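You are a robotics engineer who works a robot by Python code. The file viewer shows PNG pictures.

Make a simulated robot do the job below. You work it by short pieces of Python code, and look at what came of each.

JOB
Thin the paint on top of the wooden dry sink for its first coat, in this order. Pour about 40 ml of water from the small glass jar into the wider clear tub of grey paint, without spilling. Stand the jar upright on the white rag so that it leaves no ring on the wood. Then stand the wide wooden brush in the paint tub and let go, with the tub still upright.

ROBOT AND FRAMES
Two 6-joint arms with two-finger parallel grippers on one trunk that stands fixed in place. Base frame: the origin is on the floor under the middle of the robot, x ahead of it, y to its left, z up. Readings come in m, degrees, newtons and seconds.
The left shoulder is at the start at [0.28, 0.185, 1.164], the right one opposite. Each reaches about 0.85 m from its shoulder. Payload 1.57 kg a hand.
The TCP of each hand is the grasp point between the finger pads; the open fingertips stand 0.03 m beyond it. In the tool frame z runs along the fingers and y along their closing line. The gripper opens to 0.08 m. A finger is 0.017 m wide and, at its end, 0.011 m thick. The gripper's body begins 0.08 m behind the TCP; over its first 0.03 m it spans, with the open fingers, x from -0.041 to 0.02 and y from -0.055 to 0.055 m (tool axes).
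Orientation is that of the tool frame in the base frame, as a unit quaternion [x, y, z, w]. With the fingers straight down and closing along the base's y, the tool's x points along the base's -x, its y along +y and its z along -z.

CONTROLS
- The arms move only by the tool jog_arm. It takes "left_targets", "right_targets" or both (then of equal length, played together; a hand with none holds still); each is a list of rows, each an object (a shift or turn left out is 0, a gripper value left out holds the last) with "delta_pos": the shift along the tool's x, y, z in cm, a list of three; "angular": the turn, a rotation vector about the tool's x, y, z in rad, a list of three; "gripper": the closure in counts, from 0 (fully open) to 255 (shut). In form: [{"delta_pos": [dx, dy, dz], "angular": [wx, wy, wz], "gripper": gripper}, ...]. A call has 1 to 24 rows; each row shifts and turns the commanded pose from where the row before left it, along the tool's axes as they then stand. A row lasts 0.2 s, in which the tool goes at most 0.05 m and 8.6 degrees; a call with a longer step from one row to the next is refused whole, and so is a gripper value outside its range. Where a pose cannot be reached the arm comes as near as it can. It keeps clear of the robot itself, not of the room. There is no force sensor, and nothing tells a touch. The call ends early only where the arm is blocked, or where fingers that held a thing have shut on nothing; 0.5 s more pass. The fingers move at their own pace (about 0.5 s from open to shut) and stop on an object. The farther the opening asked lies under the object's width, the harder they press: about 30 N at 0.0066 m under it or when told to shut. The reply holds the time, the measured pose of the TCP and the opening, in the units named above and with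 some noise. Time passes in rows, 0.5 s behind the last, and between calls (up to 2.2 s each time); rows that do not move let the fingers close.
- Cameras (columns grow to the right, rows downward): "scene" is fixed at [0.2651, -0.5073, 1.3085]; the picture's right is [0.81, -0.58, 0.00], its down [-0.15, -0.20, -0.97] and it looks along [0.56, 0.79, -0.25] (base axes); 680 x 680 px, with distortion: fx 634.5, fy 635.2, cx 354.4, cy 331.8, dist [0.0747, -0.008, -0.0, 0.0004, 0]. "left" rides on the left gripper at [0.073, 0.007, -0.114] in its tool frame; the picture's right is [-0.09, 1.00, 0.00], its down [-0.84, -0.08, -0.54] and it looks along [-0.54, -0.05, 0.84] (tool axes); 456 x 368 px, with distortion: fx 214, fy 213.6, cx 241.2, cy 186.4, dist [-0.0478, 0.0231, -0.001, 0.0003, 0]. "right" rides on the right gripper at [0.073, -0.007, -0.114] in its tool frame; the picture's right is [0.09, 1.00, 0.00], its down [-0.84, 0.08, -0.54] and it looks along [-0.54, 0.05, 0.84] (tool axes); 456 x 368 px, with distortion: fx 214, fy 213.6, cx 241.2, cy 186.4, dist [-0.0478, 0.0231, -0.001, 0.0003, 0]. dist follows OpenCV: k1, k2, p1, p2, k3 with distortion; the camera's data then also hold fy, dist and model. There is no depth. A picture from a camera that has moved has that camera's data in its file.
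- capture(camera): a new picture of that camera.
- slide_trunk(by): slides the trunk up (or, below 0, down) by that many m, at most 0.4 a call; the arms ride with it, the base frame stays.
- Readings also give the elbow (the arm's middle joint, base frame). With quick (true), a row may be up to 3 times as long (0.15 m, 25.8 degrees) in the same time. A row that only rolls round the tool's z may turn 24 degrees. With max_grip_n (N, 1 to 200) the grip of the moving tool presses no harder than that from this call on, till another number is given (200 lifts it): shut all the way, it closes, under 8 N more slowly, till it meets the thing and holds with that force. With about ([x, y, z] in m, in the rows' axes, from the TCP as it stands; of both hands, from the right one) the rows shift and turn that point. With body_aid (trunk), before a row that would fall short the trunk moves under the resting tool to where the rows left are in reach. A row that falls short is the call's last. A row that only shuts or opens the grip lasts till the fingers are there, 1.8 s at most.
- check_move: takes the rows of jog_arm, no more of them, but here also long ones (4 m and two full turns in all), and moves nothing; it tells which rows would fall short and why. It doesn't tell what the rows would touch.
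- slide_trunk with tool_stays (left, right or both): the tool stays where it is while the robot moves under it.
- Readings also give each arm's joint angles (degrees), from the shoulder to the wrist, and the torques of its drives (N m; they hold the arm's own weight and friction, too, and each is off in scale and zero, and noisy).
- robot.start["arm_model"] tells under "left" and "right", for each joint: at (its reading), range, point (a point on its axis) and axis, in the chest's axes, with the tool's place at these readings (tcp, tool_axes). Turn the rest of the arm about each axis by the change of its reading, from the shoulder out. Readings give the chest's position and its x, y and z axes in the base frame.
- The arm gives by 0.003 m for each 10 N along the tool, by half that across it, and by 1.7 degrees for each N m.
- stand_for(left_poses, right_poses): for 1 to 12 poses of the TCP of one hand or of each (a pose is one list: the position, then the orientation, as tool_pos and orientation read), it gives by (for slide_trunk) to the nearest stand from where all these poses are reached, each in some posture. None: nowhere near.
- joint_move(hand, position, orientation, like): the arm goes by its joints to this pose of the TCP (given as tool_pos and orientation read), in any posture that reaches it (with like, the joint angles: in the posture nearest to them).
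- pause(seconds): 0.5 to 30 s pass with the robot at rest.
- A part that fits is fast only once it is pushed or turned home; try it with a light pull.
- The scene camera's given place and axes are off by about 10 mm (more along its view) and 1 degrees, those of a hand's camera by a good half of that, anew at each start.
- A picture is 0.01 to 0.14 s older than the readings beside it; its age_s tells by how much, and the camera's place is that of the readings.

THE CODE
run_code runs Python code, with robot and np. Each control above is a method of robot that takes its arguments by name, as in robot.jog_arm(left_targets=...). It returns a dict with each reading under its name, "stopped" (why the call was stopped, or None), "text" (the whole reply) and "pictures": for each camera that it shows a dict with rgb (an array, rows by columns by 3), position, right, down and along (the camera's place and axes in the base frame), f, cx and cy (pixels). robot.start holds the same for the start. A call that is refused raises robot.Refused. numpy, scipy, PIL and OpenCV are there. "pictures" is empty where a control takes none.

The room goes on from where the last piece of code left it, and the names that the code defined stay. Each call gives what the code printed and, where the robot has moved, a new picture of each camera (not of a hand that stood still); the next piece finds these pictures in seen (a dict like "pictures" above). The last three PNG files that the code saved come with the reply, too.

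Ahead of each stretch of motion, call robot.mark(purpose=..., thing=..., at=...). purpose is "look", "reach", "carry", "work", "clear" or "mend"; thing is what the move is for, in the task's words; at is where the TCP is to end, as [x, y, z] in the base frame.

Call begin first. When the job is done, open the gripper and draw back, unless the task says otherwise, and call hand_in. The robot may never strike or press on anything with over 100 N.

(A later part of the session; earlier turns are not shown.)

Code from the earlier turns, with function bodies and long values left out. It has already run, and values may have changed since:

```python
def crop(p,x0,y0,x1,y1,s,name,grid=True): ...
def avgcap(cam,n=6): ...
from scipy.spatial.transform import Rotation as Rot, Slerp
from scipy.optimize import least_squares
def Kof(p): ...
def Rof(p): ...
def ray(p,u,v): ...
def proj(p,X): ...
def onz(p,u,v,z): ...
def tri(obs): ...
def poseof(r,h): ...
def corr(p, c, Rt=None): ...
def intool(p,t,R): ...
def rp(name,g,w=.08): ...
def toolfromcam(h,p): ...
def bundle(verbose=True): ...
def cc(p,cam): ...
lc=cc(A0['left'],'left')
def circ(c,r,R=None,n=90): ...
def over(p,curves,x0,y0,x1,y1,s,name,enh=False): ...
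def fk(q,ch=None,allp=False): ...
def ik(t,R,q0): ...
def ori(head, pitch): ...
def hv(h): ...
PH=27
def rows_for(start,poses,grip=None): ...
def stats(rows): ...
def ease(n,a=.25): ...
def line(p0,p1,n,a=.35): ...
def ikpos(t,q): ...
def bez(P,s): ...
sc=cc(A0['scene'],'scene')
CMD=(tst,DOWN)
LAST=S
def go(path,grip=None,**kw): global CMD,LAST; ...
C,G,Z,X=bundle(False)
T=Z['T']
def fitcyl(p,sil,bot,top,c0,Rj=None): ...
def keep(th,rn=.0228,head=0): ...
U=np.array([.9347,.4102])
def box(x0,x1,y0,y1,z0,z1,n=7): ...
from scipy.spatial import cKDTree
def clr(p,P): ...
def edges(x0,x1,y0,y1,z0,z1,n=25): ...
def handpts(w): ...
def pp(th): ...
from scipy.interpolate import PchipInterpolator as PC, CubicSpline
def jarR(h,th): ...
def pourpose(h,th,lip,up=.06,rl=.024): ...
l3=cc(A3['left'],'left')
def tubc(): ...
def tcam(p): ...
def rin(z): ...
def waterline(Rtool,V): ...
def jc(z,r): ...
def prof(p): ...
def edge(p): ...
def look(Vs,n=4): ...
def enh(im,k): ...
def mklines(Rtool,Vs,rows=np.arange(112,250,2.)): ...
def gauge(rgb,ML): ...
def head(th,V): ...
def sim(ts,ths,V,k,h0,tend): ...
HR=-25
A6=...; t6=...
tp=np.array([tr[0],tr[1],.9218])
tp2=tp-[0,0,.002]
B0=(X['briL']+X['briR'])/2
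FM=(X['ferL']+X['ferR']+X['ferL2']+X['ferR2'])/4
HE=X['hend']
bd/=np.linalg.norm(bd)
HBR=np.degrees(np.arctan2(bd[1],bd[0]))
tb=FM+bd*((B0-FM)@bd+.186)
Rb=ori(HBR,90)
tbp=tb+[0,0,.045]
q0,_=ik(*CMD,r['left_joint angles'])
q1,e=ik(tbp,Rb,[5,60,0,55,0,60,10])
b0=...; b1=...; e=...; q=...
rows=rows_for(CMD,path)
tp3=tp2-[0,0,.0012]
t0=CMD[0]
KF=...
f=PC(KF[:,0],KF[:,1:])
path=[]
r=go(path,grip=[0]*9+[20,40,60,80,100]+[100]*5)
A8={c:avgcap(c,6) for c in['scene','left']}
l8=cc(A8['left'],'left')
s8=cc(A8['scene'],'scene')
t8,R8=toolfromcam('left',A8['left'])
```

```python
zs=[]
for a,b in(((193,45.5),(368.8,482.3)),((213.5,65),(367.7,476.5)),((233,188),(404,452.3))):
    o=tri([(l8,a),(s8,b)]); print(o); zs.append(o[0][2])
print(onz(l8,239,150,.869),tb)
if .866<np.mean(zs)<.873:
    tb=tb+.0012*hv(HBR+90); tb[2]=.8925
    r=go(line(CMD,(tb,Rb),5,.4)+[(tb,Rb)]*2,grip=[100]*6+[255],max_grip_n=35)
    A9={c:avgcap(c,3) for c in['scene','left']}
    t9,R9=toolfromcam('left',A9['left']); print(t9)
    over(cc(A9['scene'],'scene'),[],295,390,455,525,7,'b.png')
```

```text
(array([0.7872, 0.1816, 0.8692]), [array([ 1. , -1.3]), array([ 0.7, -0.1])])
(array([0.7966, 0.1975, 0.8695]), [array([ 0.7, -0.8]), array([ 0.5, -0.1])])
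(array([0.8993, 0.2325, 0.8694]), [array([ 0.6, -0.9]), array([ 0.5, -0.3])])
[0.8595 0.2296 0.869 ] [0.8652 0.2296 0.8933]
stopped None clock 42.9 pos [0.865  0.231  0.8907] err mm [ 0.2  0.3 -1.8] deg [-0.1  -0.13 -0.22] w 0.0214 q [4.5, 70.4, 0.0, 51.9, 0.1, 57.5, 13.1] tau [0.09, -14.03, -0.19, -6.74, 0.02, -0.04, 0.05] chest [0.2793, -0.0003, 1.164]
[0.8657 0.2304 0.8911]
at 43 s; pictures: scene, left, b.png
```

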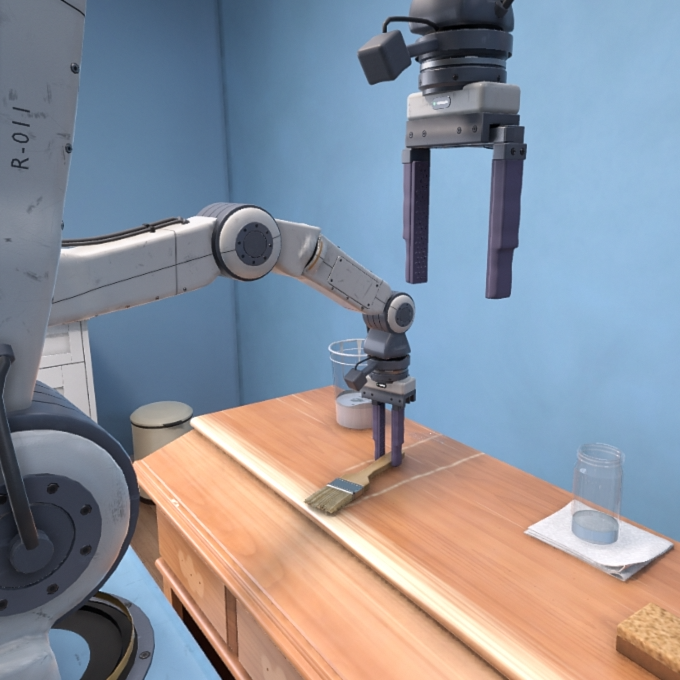

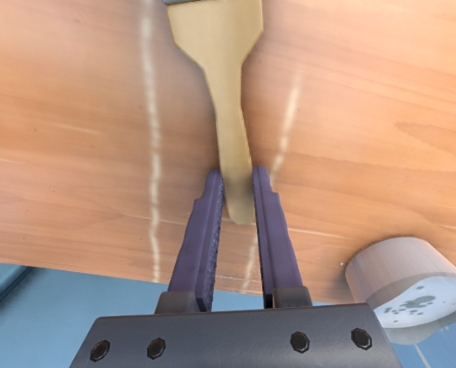

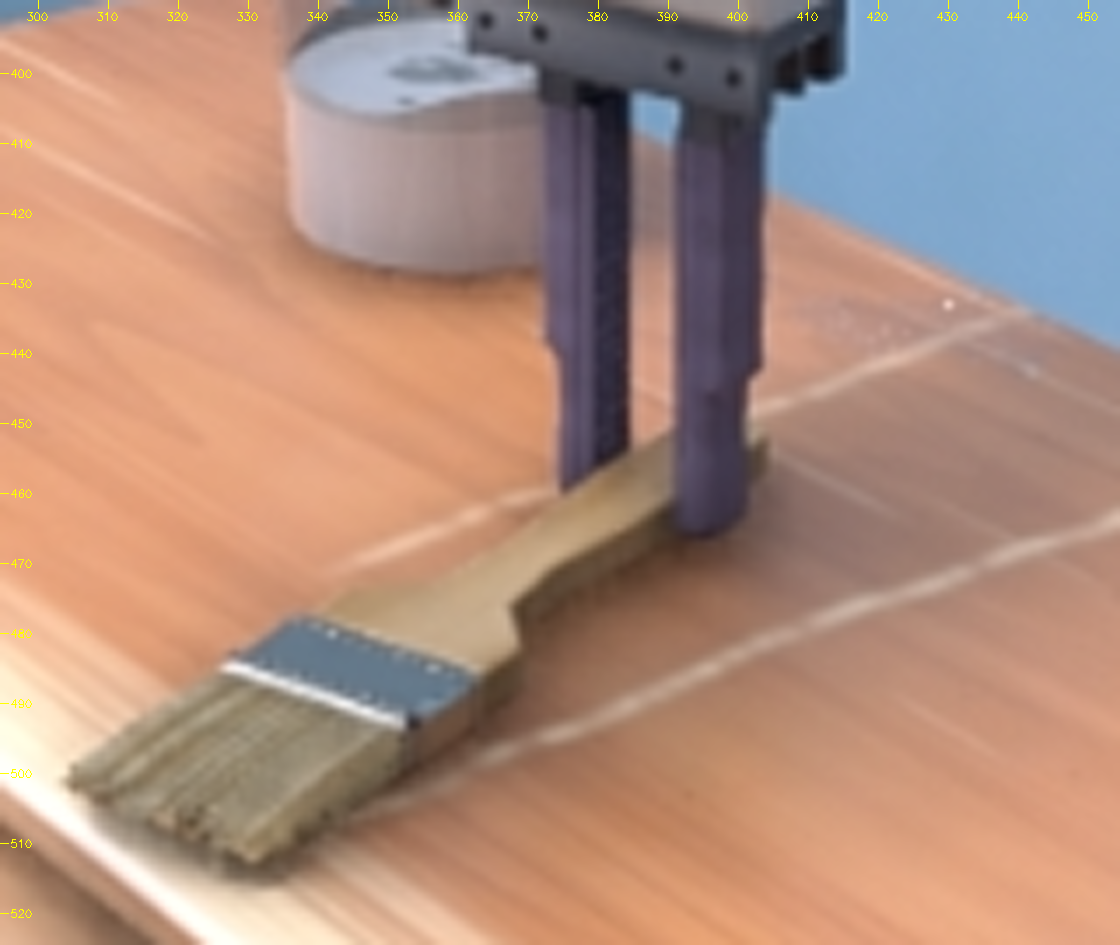

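```python
obs=[(l3,(a/3-.5,b/3-.5)) for a,b in((1100,646),(1200,730),(1300,840),(1360,912),(1000,655),(1100,772),(1200,875),(1300,963),(968,585))]+[(sc,(328.6,347.5)),(sc,(389.2,346.5)),(sc,(359,355)),(sc,(359,339))]+[(lc,(240.2,268)),(lc,(279,266.5)),(lc,(259.5,255.6)),(lc,(259,279.8))]
def fr(x):
    cv=circ(x[:3],x[3],n=4000); return [np.linalg.norm(proj(p,cv)-uv,axis=1).min()/(2 if p is l3 else .7) for p,uv in obs]
s=least_squares(fr,[*U,1.009,.0565],x_scale=.001,diff_step=1e-4); print(s.x,np.round(s.fun,1))
U2=s.x[:2]; HU=np.degrees(np.arctan2(U2[1]-.185,U2[0]-.2793)); print(HU)
TIP=np.array([.187,0,.025])
BP=np.vstack([box(.085,.187,-.025,.025,.018,.031,9),box(-.04,.085,-.011,.011,.021,.030,14)])
def bpose(off,z,lean):
    R=ori(HU,lean); return np.array([*U2,z])+off*hv(HU)-R.apply(TIP),R
top=bpose(-.012,1.04,12); t0=CMD[0]
KF=np.array([[-1,*t0,90,1],[0,*t0,90,1],[3,*(t0+[0,0,.035]),89,1],[7,.872,.235,1.05,70,.7],[11,.887,.262,1.175,41,.3],[15,.912,.335,1.238,18,.04],[20,*top[0],12,0],[21,*top[0],12,0]])
f=PC(KF[:,0],KF[:,1:]); path=[]; q=LAST['left_joint angles']; b1=np.degrees(np.arctan2(t0[1]-.185,t0[0]-.2793))
for v in f(np.arange(1,21)):
    bear=np.degrees(np.arctan2(v[1]-.185,v[0]-.2793)); p=(v[:3],ori(bear,v[3])*Rot.from_euler('z',-(HBR-b1)*v[4],degrees=True)); path.append(p)
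    q,e=ik(*p,q); print(p[0],p[0]+p[1].apply(TIP),q.round(0),round(e,2),round(clr(p,BP),3),round(clr(p,handpts(.022)),3))
rows=rows_for(CMD,path); print(stats(rows),robot.check_move(left_targets=rows)['text'])
```

```text
[0.9329 0.4097 1.0101 0.0576] [0.3 0.3 1.4 2.6 0.8 0.2 0.3 0.1 1.  1.1 0.3 3.  2.9 1.  0.6 0.6 1.3]
18.97429829655962
[0.8648 0.2307 0.8979] [0.687  0.1731 0.8725] [ 4. 69.  0. 52. -0. 58. 13.] 0.0 0.114 0.089
[0.8648 0.2307 0.9111] [0.6872 0.1731 0.8846] [ 4. 68.  0. 53. -0. 59. 13.] 0.0 0.112 0.089
[0.8648 0.2307 0.9275] [0.6874 0.1731 0.8993] [ 4. 65.  0. 55. -0. 59. 13.] 0.0 0.111 0.09
[0.8655 0.231  0.9501] [0.6889 0.1748 0.9149] [ 5. 61.  0. 59. -0. 57. 13.] 0.0 0.108 0.093
[0.8672 0.2319 0.9816] [0.6932 0.1789 0.9316] [ 5. 55.  0. 65.  0. 51. 12.] 0.0 0.104 0.106
[0.8695 0.2333 1.0166] [0.7006 0.1846 0.9481] [ 5. 49.  0. 72.  0. 45. 11.] 0.0 0.099 0.102
[0.872 0.235 1.05 ] [0.7104 0.1906 0.9634] [ 5. 43.  0. 78.  0. 39.  9.] 0.0 0.1 0.097
[0.8748 0.2384 1.083 ] [0.7234 0.1982 0.9779] [ 5. 38.  0. 83.  0. 33.  8.] 0.0 0.113 0.104
[0.8784 0.2445 1.1175] [0.7416 0.209  0.9925] [ 6. 33.  0. 88.  0. 25.  7.] 0.0 0.13 0.119
[0.8825 0.2526 1.1495] [0.7633 0.222  1.0064] [ 6. 29.  0. 92.  0. 17.  5.] 0.0 0.131 0.136
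[0.887 0.262 1.175] [0.786  0.2359 1.0178] [ 7. 26.  0. 95.  0. 10.  4.] 0.0 0.126 0.154
[0.8925 0.2758 1.1966] [0.8106 0.254  1.0281] [ 8. 24.  0. 98.  1.  2.  2.] 0.0 0.113 0.17
[0.8992 0.2951 1.217 ] [0.8377 0.278  1.0394] [10. 24.  0. 99. -0. -6.  2.] 0.0 0.089 0.188
[0.906  0.3161 1.2321] [0.8622 0.3036 1.049 ] [ 12.  25.   0.  99.  -0. -12.   1.] 0.0 0.062 0.203
[0.912 0.335 1.238] [0.8793 0.3254 1.0524] [ 13.  26.   0.  98.  -0. -16.   1.] 0.0 0.047 0.211
[0.9178 0.3535 1.237 ] [0.8913 0.3453 1.0504] [ 15.  28.   0.  97.  -0. -19.   0.] 0.0 0.04 0.199
[0.924  0.3735 1.2345] [0.9027 0.3666 1.0472] [ 16.  30.   0.  95.  -0. -21.   0.] 0.0 0.037 0.187
[0.9296 0.3919 1.2316] [0.9124 0.3861 1.0438] [ 18.  32.   0.  93.  -0. -22.   0.] 0.0 0.036 0.176
[0.9336 0.4053 1.2291] [0.919  0.4003 1.0411] [ 19.  34.   0.  91.  -0. -23.   0.] 0.0 0.039 0.168
[0.9352 0.4105 1.2281] [0.9215 0.4058 1.04  ] [ 19.  34.   0.  91.  -0. -23.   0.] 0.0 0.042 0.165
(20, np.float64(3.5201583184016134), np.float64(7.8337417769889734)) every row is in reach
at 43 s; pictures: scene
```

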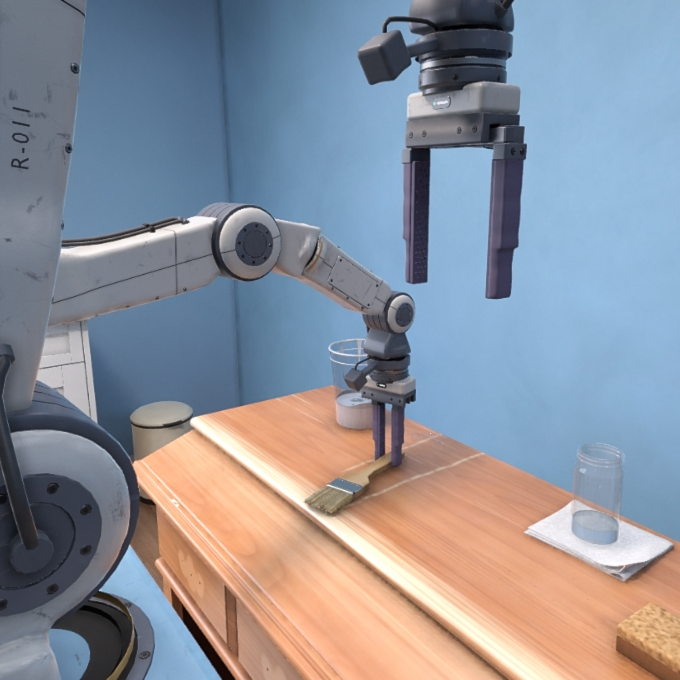

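```python
robot.mark(purpose='carry',thing='wide wooden brush into the paint tub',at=bpose(-.018,.866,23)[0].tolist())
r=go(path)
A10={c:avgcap(c,5) for c in['scene','left']}
s10=cc(A10['scene'],'scene'); t10,R10=toolfromcam('left',A10['left']); print(t10)
BK=R9.inv().apply(np.array([X[k] for k in['ferL','ferR','ferL2','ferR2','hend','briL','briR']])-t9); print(BK)
over(s10,[t10+R10.apply(BK),circ([*U2,1.009],.0574)],290,190,440,370,6,'b.png')
crop(np.hstack([A9['left']['rgb'][0:240,140:300],A10['left']['rgb'][0:240,140:300]]),0,0,320,240,4,'a.png',grid=False)
```

```text
stopped None clock 47.4 pos [0.9358 0.4113 1.2263] err mm [ 0.6  0.8 -1.8] deg [0.03 0.1  0.17] w 0.0214 q [19.0, 34.8, 0.0, 91.0, 0.4, -23.8, -0.4] tau [-0.25, -10.8, -0.16, -8.69, 0.08, -1.64, 0.01] chest [0.2793, -0.0003, 1.164]
[0.935  0.4107 1.2266]
[[ 0.1098  0.0225  0.0182]
 [ 0.1097 -0.0245  0.0184]
 [ 0.1366  0.0226  0.0184]
 [ 0.135  -0.0247  0.0183]
 [-0.0347 -0.0004  0.0215]
 [ 0.1871  0.0215  0.0233]
 [ 0.1864 -0.0255  0.0254]]
at 47 s; pictures: scene, left, b.png, a.png
```

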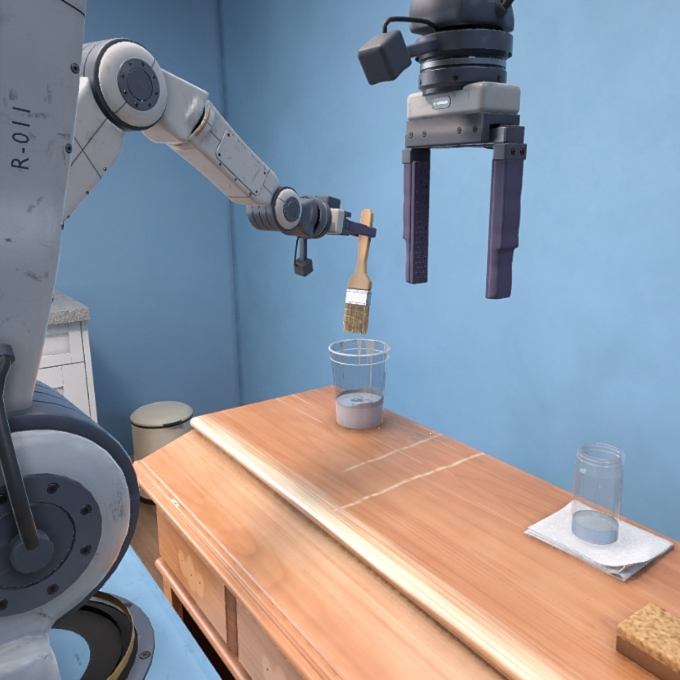

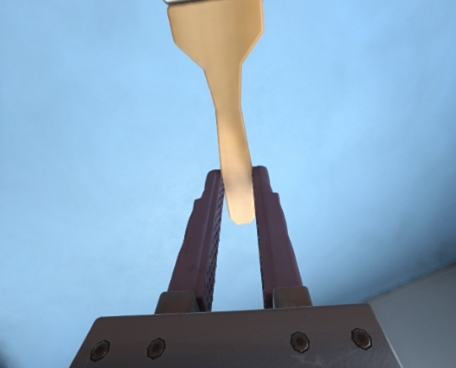

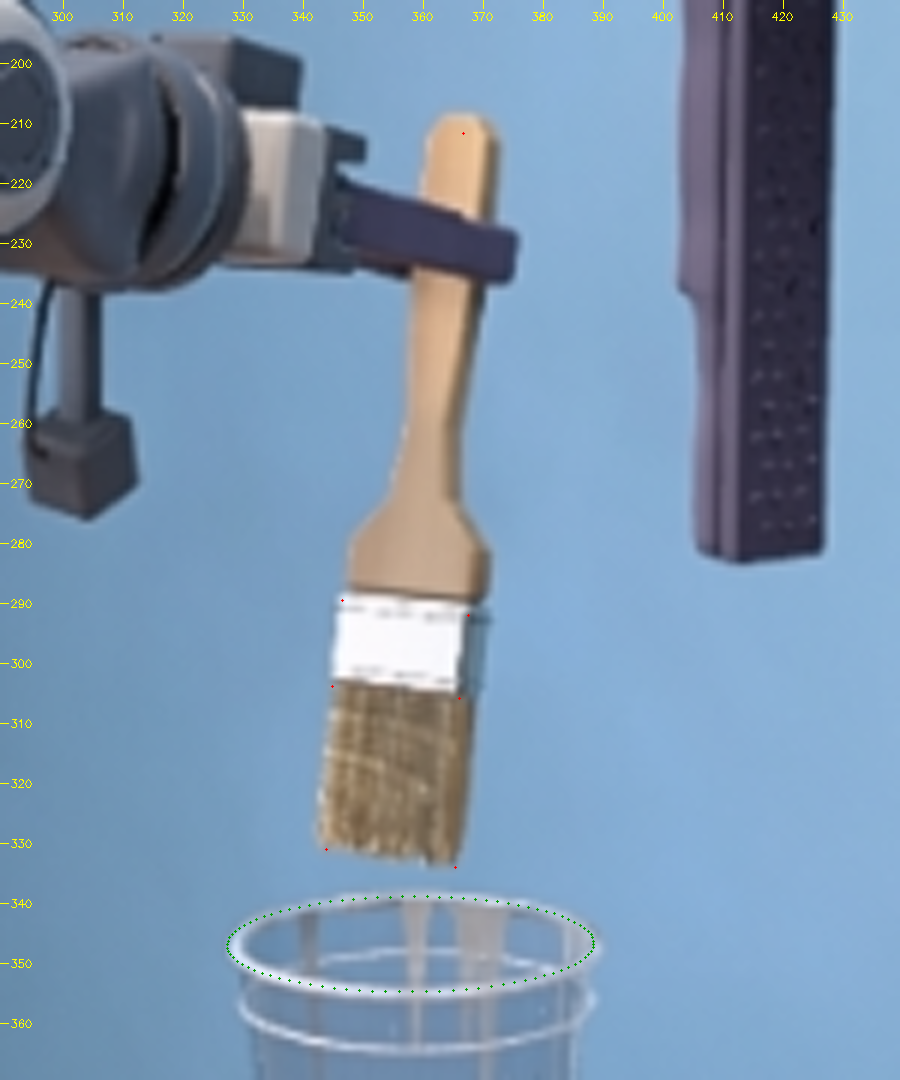

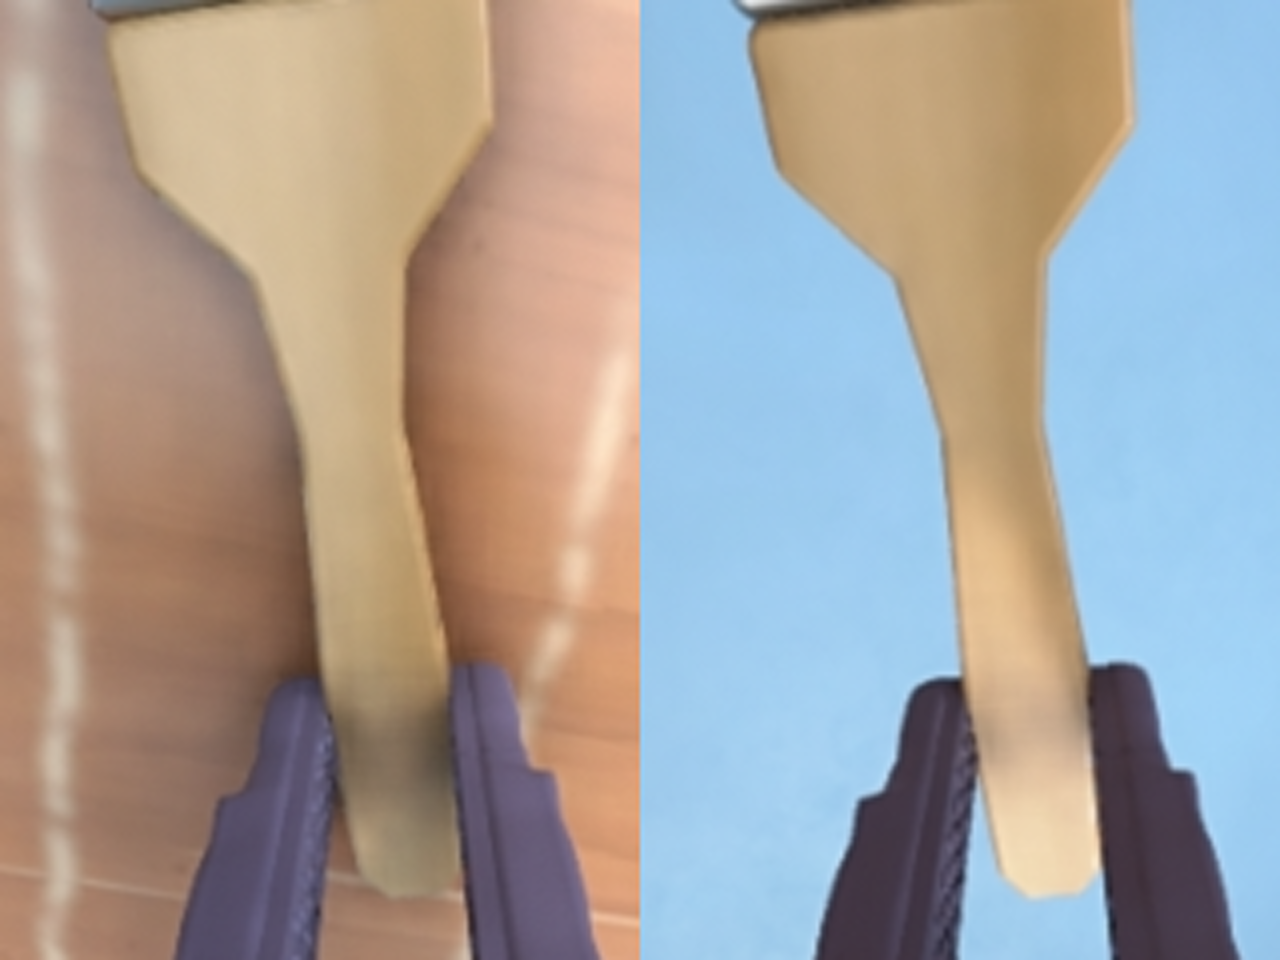

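```python
U=U2.copy(); ZR=1.011
TUBP=np.vstack([circ([*U,z],np.interp(z,[T,ZR],[.043,.055]),n=120) for z in np.linspace(T,ZR,30)]+[circ([*U,ZR],.06,n=120)]); KT=cKDTree(TUBP)
path=[bpose(-.012-.005*s,1.04+(.867-1.04)*s,12+11*s**2) for s in ease(14,.4)]
print([(round(clr(p,BP),3),round(clr(p,handpts(.022)),3)) for p in path]); print(ik(*path[-1],LAST['left_joint angles']),stats(rows_for(CMD,path)))
if min(clr(p,handpts(.022)) for p in path)>.012:
    r=go(path)
    A11={c:avgcap(c,4) for c in['scene','left']}
    s11=cc(A11['scene'],'scene'); l11=cc(A11['left'],'left'); t11,R11=toolfromcam('left',A11['left']); print(t11+R11.apply(TIP))
    over(s11,[t11+R11.apply(BK),circ([*U2,1.009],.0574)],290,280,440,440,6,'b.png')
    over(l11,[circ([*U2,1.009],.0574)],0,0,456,368,3,'a.png')
```

```text
[(np.float64(0.038), np.float64(0.161)), (np.float64(0.035), np.float64(0.158)), (np.float64(0.029), np.float64(0.15)), (np.float64(0.023), np.float64(0.138)), (np.float64(0.022), np.float64(0.123)), (np.float64(0.02), np.float64(0.107)), (np.float64(0.018), np.float64(0.092)), (np.float64(0.016), np.float64(0.078)), (np.float64(0.014), np.float64(0.066)), (np.float64(0.012), np.float64(0.049)), (np.float64(0.011), np.float64(0.033)), (np.float64(0.008), np.float64(0.023)), (np.float64(0.004), np.float64(0.019)), (np.float64(0.004), np.float64(0.018))]
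(array([ 19.0062,  55.0871,   0.    ,  81.0663,  -0.0694, -23.1396,   0.0479]), np.float64(6.214563904673047e-05)) (14, np.float64(2.2025795638844023), np.float64(1.8521677518292956))
stopped None clock 50.4 pos [0.965  0.4218 1.0456] err mm [ 0.9  1.3 -3.3] deg [-0.02 -0.09  0.05] w 0.0214 q [18.9, 55.6, 0.0, 80.9, 0.3, -23.5, -0.2] tau [0.26, -12.69, -0.21, -7.81, -0.09, -1.36, 0.08] chest [0.2793, -0.0003, 1.164]
[0.9171 0.4047 0.8651]
at 50 s; pictures: scene, left, b.png, a.png
```

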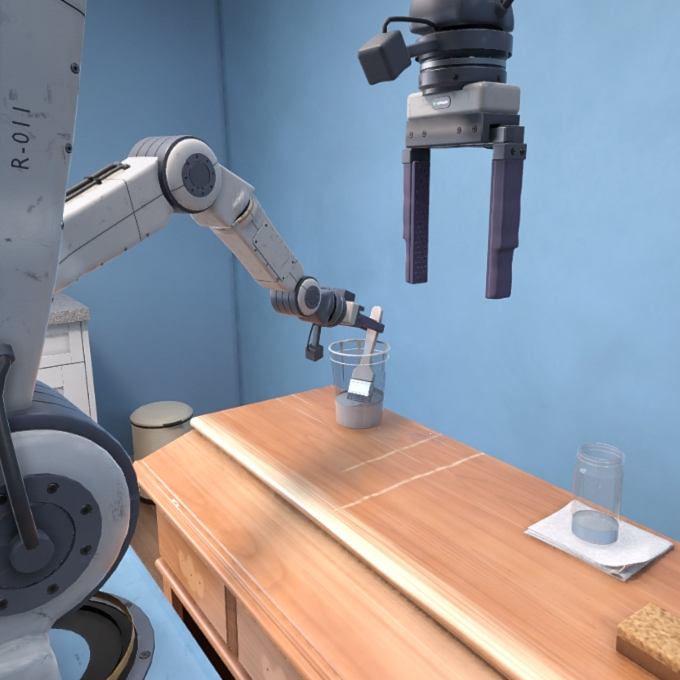

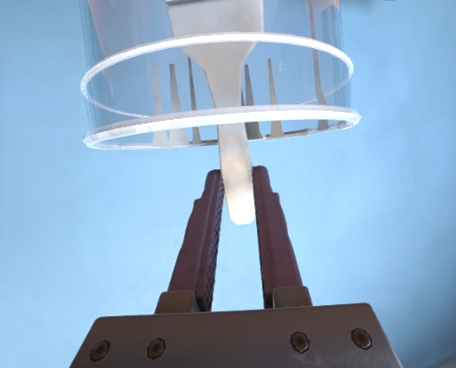

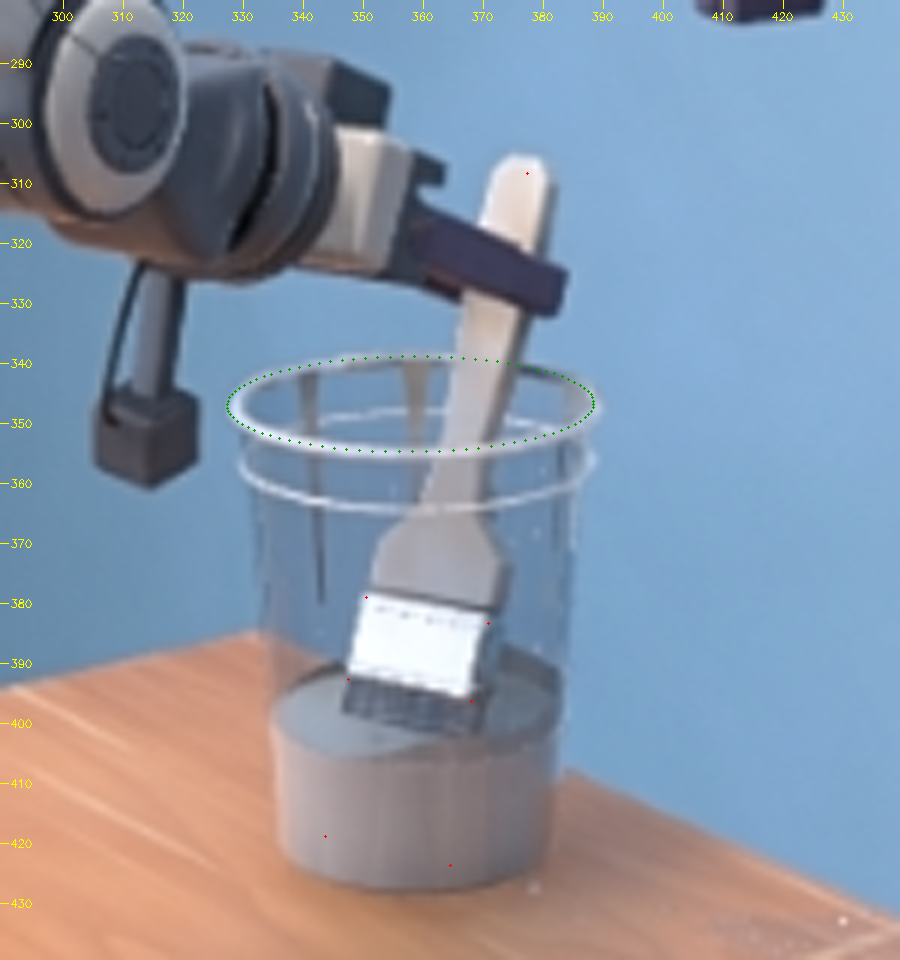

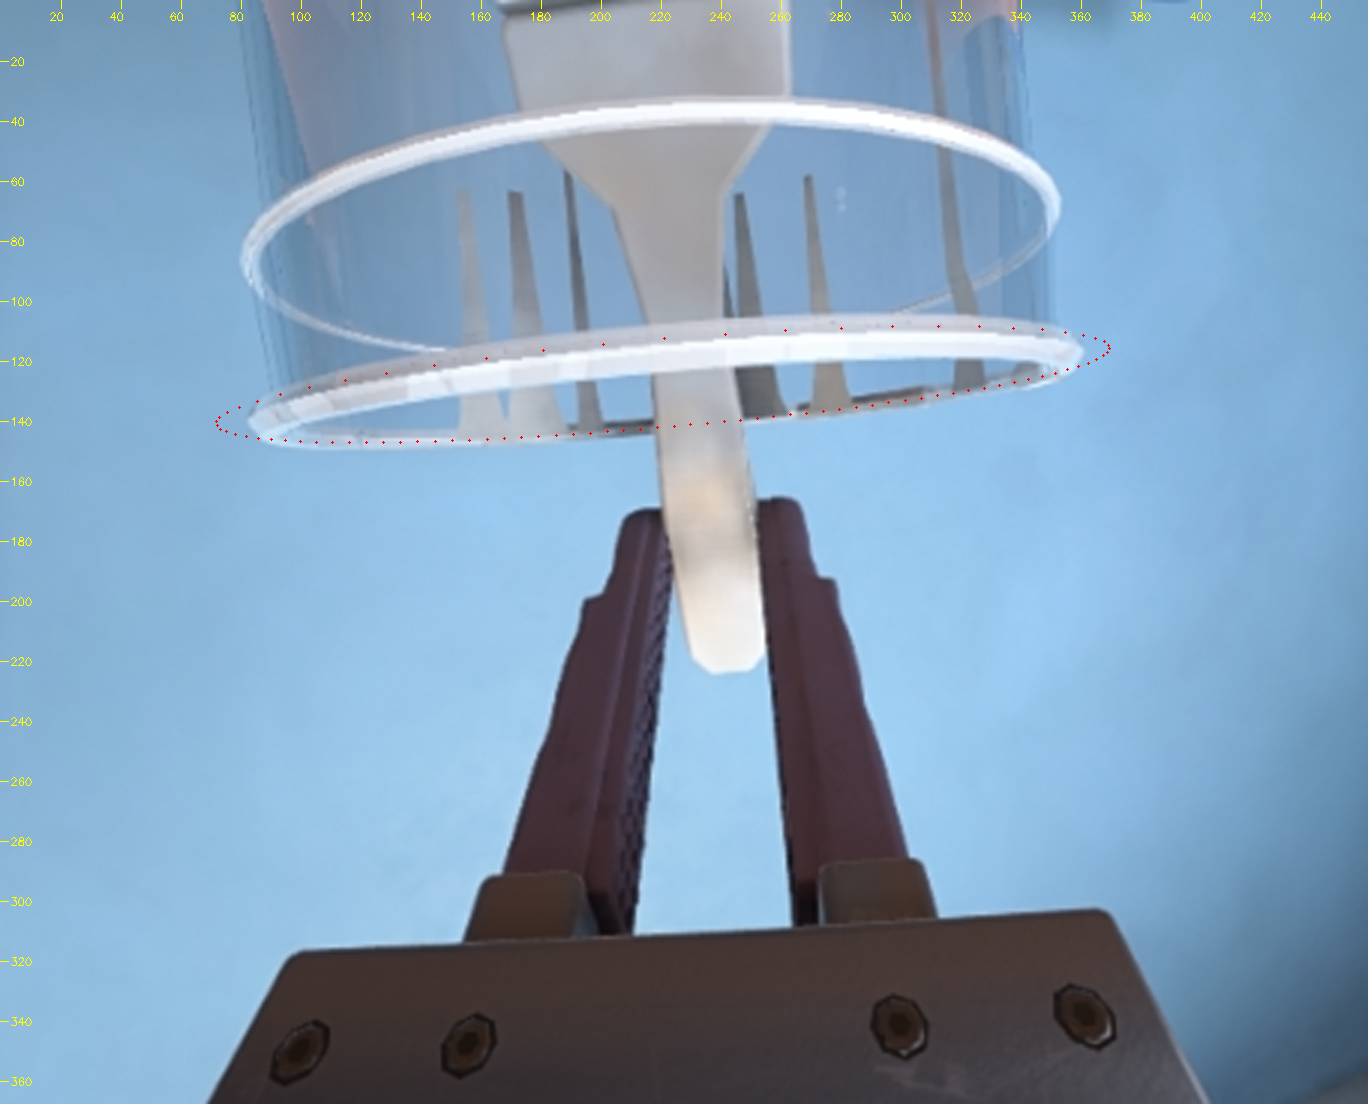

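```python
pe=bpose(-.0135,.8648,23.3)
r=go(line(CMD,pe,2,.5))
tout=pe[0]-.15*hv(HU)+[0,0,.085]
robot.mark(purpose='clear',thing='wide wooden brush',at=tout.tolist())
r=go([pe,pe],grip=[170,110])
A12=avgcap('scene',2); over(cc(A12,'scene'),[],290,280,440,440,6,'b.png')
```

```text
stopped None clock 51.5 pos [0.969  0.4212 1.0432] err mm [ 0.7 -0.7 -3.2] deg [-0.13 -0.09  0.08] w 0.0214 q [19.0, 56.3, 0.0, 79.4, 0.3, -22.5, -0.1] tau [0.19, -12.49, -0.08, -6.52, 0.04, -0.87, 0.0] chest [0.2793, -0.0004, 1.1641]
stopped None clock 52.7 pos [0.9682 0.4226 1.0431] err mm [-0.1  0.7 -3.3] deg [-0.13 -0.09  0.08] w 0.0452 q [19.0, 56.5, 0.0, 79.4, 0.3, -22.5, -0.2] tau [-0.07, -12.41, -0.19, -7.4, 0.0, -1.27, 0.03] chest [0.2793, -0.0003, 1.164]
at 53 s; pictures: scene, left, b.png
```

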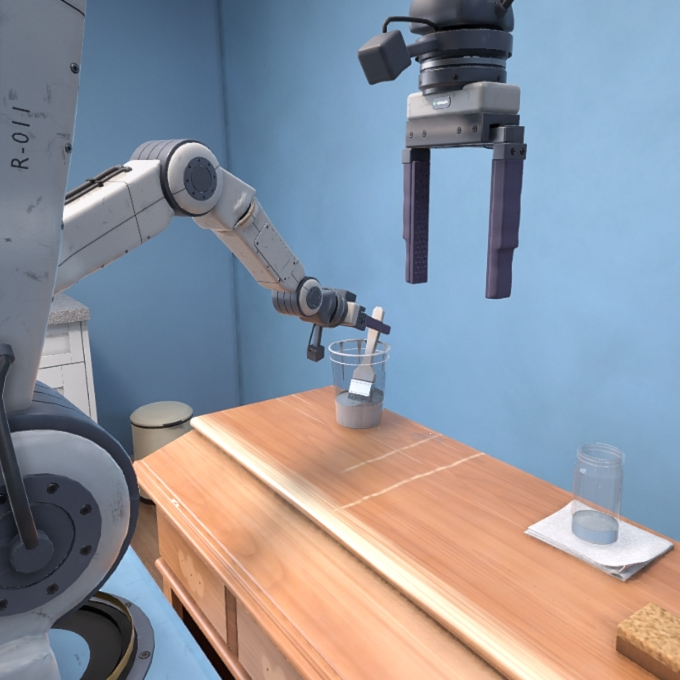

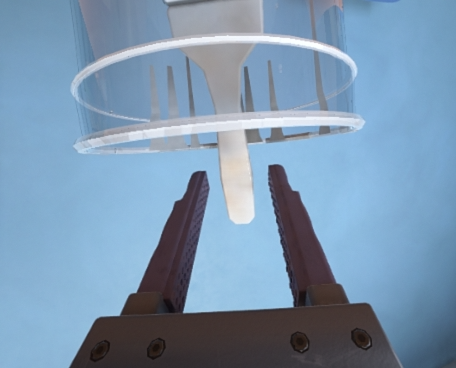

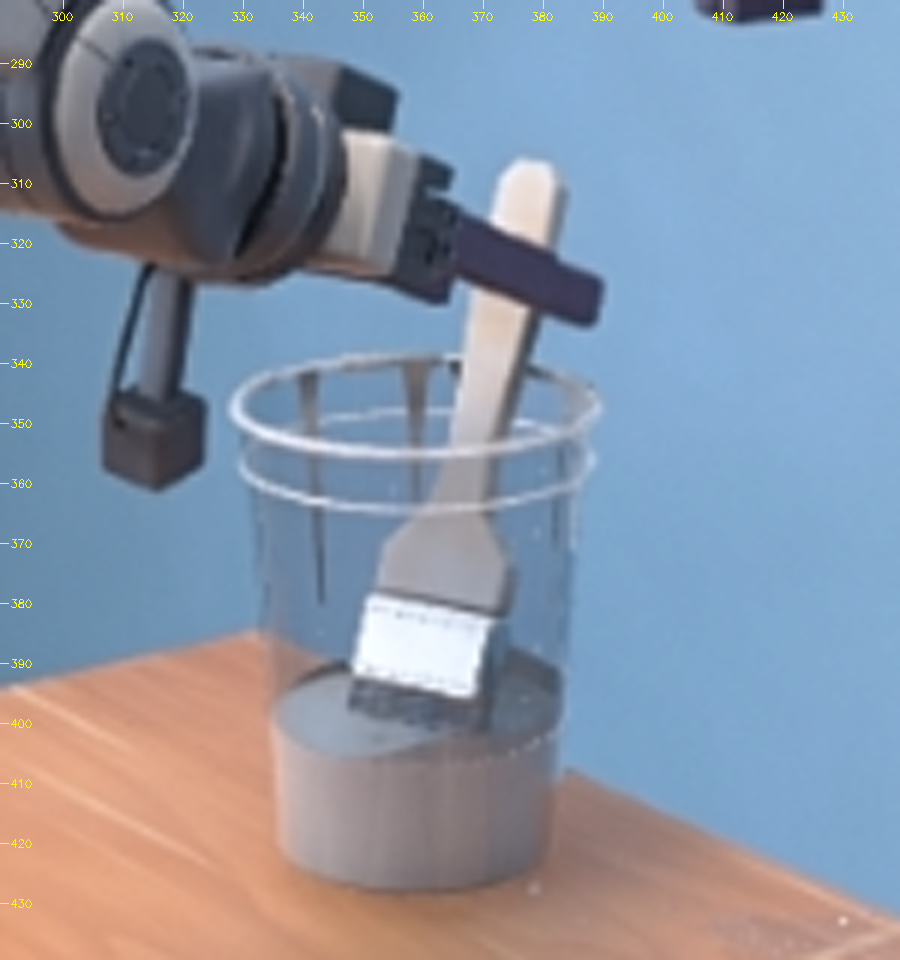

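```python
tout=pe[0]-.19*hv(HU)+[0,0,.10]
robot.mark(purpose='clear',thing='wide wooden brush',at=tout.tolist())
print(ik(tout,pe[1],LAST['left_joint angles']))
r=go(line(CMD,(tout,pe[1]),9,.35),grip=[110,90,60,30,0,0,0,0,0])
A13=avgcap('scene',6); s13=cc(A13,'scene')
over(s13,[],300,290,470,460,6,'a.png'); over(s13,[],510,420,680,590,6,'b.png')
l6=cc(A6['left'],'left')
x,e=fitcyl(l6,[(186,121),(192,178),(274.2,115),(278.3,171)],[(200,112.3),(220,108.7),(245,107),(265,108.7)],[(210,144),(235,140.6),(260,139.6)],t6[:2]); print('left ml',np.pi*x[2]**2*(x[4]-x[3])*1e6,e)
```

```text
(array([ 19.0231,  19.6945,   0.    , 127.418 ,  -0.078 , -33.7986,   0.0425]), np.float64(0.00017323444055443161))
stopped None clock 54.9 pos [0.7903 0.3605 1.1452] err mm [ 1.6  0.4 -1.2] deg [-0.13 -0.09  0.08] w 0.0798 q [19.0, 20.2, 0.0, 127.6, 0.2, -34.5, 0.0] tau [-0.61, -8.0, -0.12, -5.93, 0.11, -1.12, -0.01] chest [0.2793, -0.0004, 1.164]
left ml 38.17786148880324 [ 0.1 -0.1 -0.2  0.2  0.4 -0.4 -0.1  0.1 -0.9  0.5  0.4 -0.  -0. ]
at 55 s; pictures: scene, left, a.png, b.png
```

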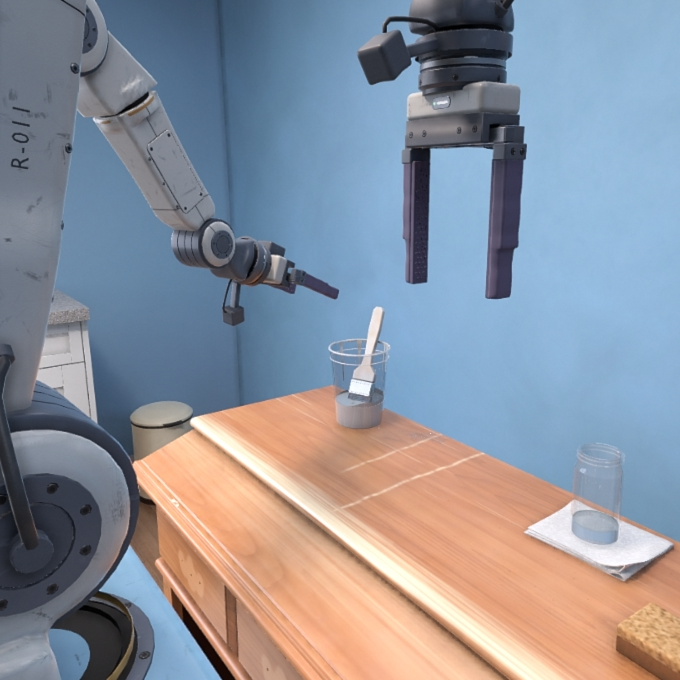

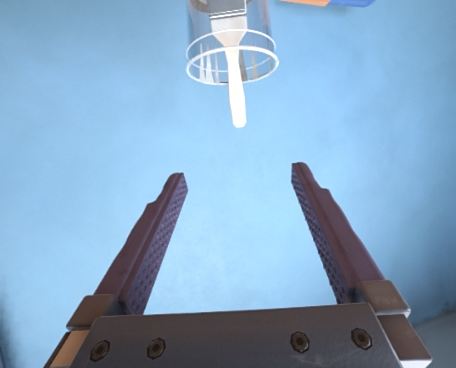

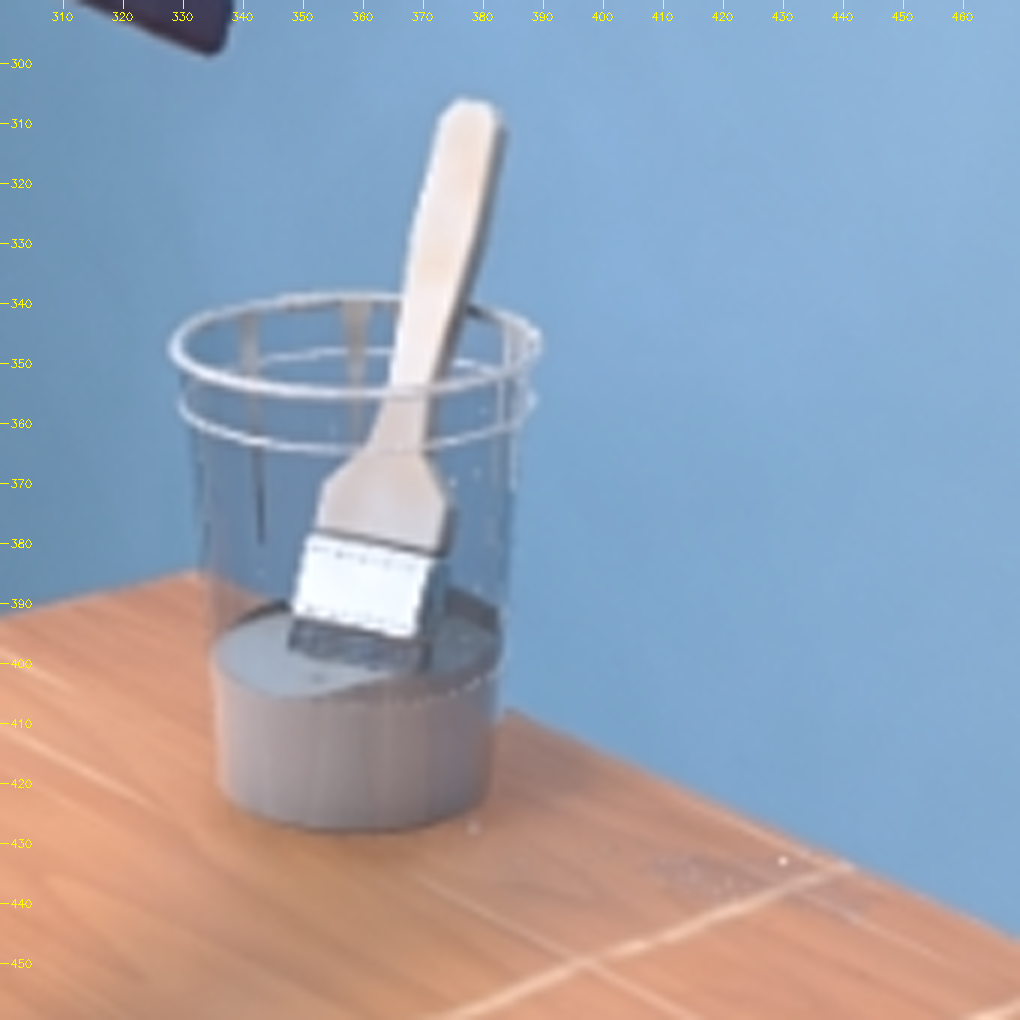

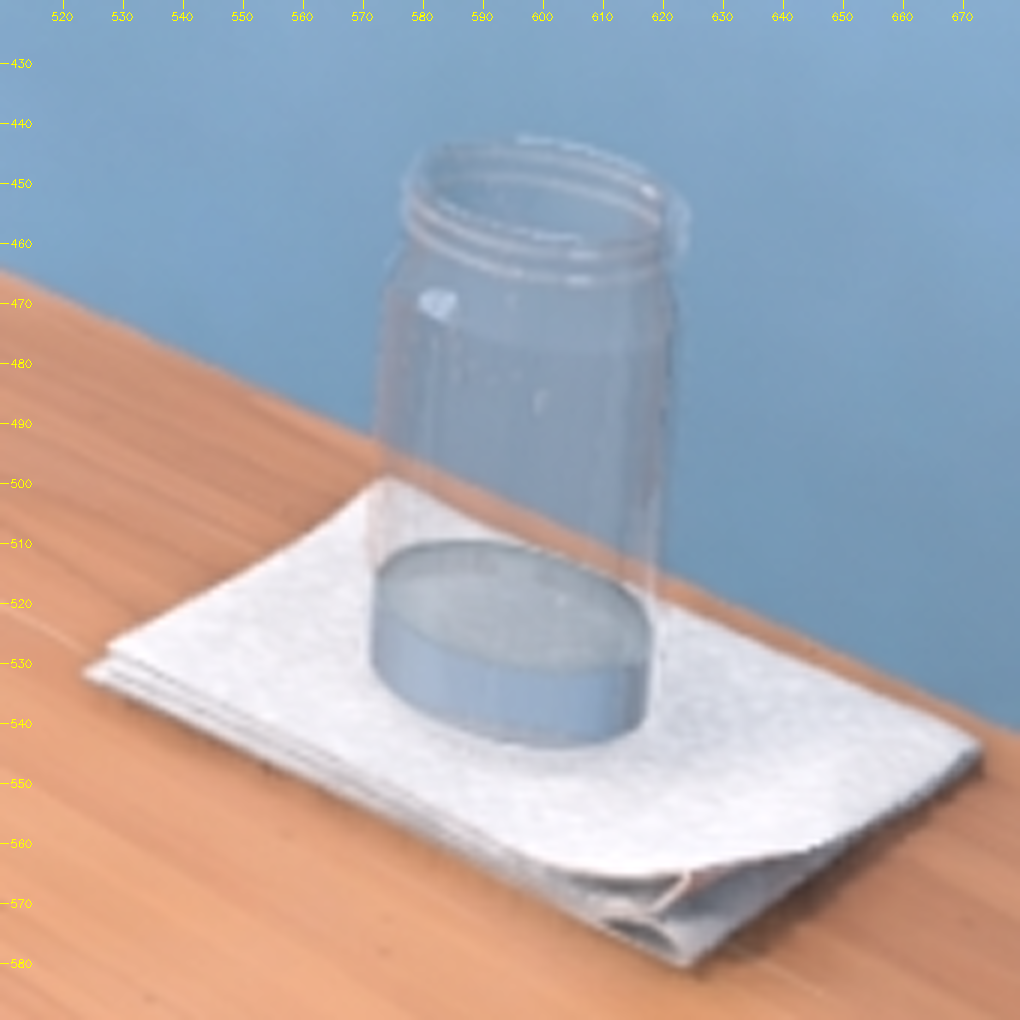

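Request:
hand_in()

```text
Handed in.
```

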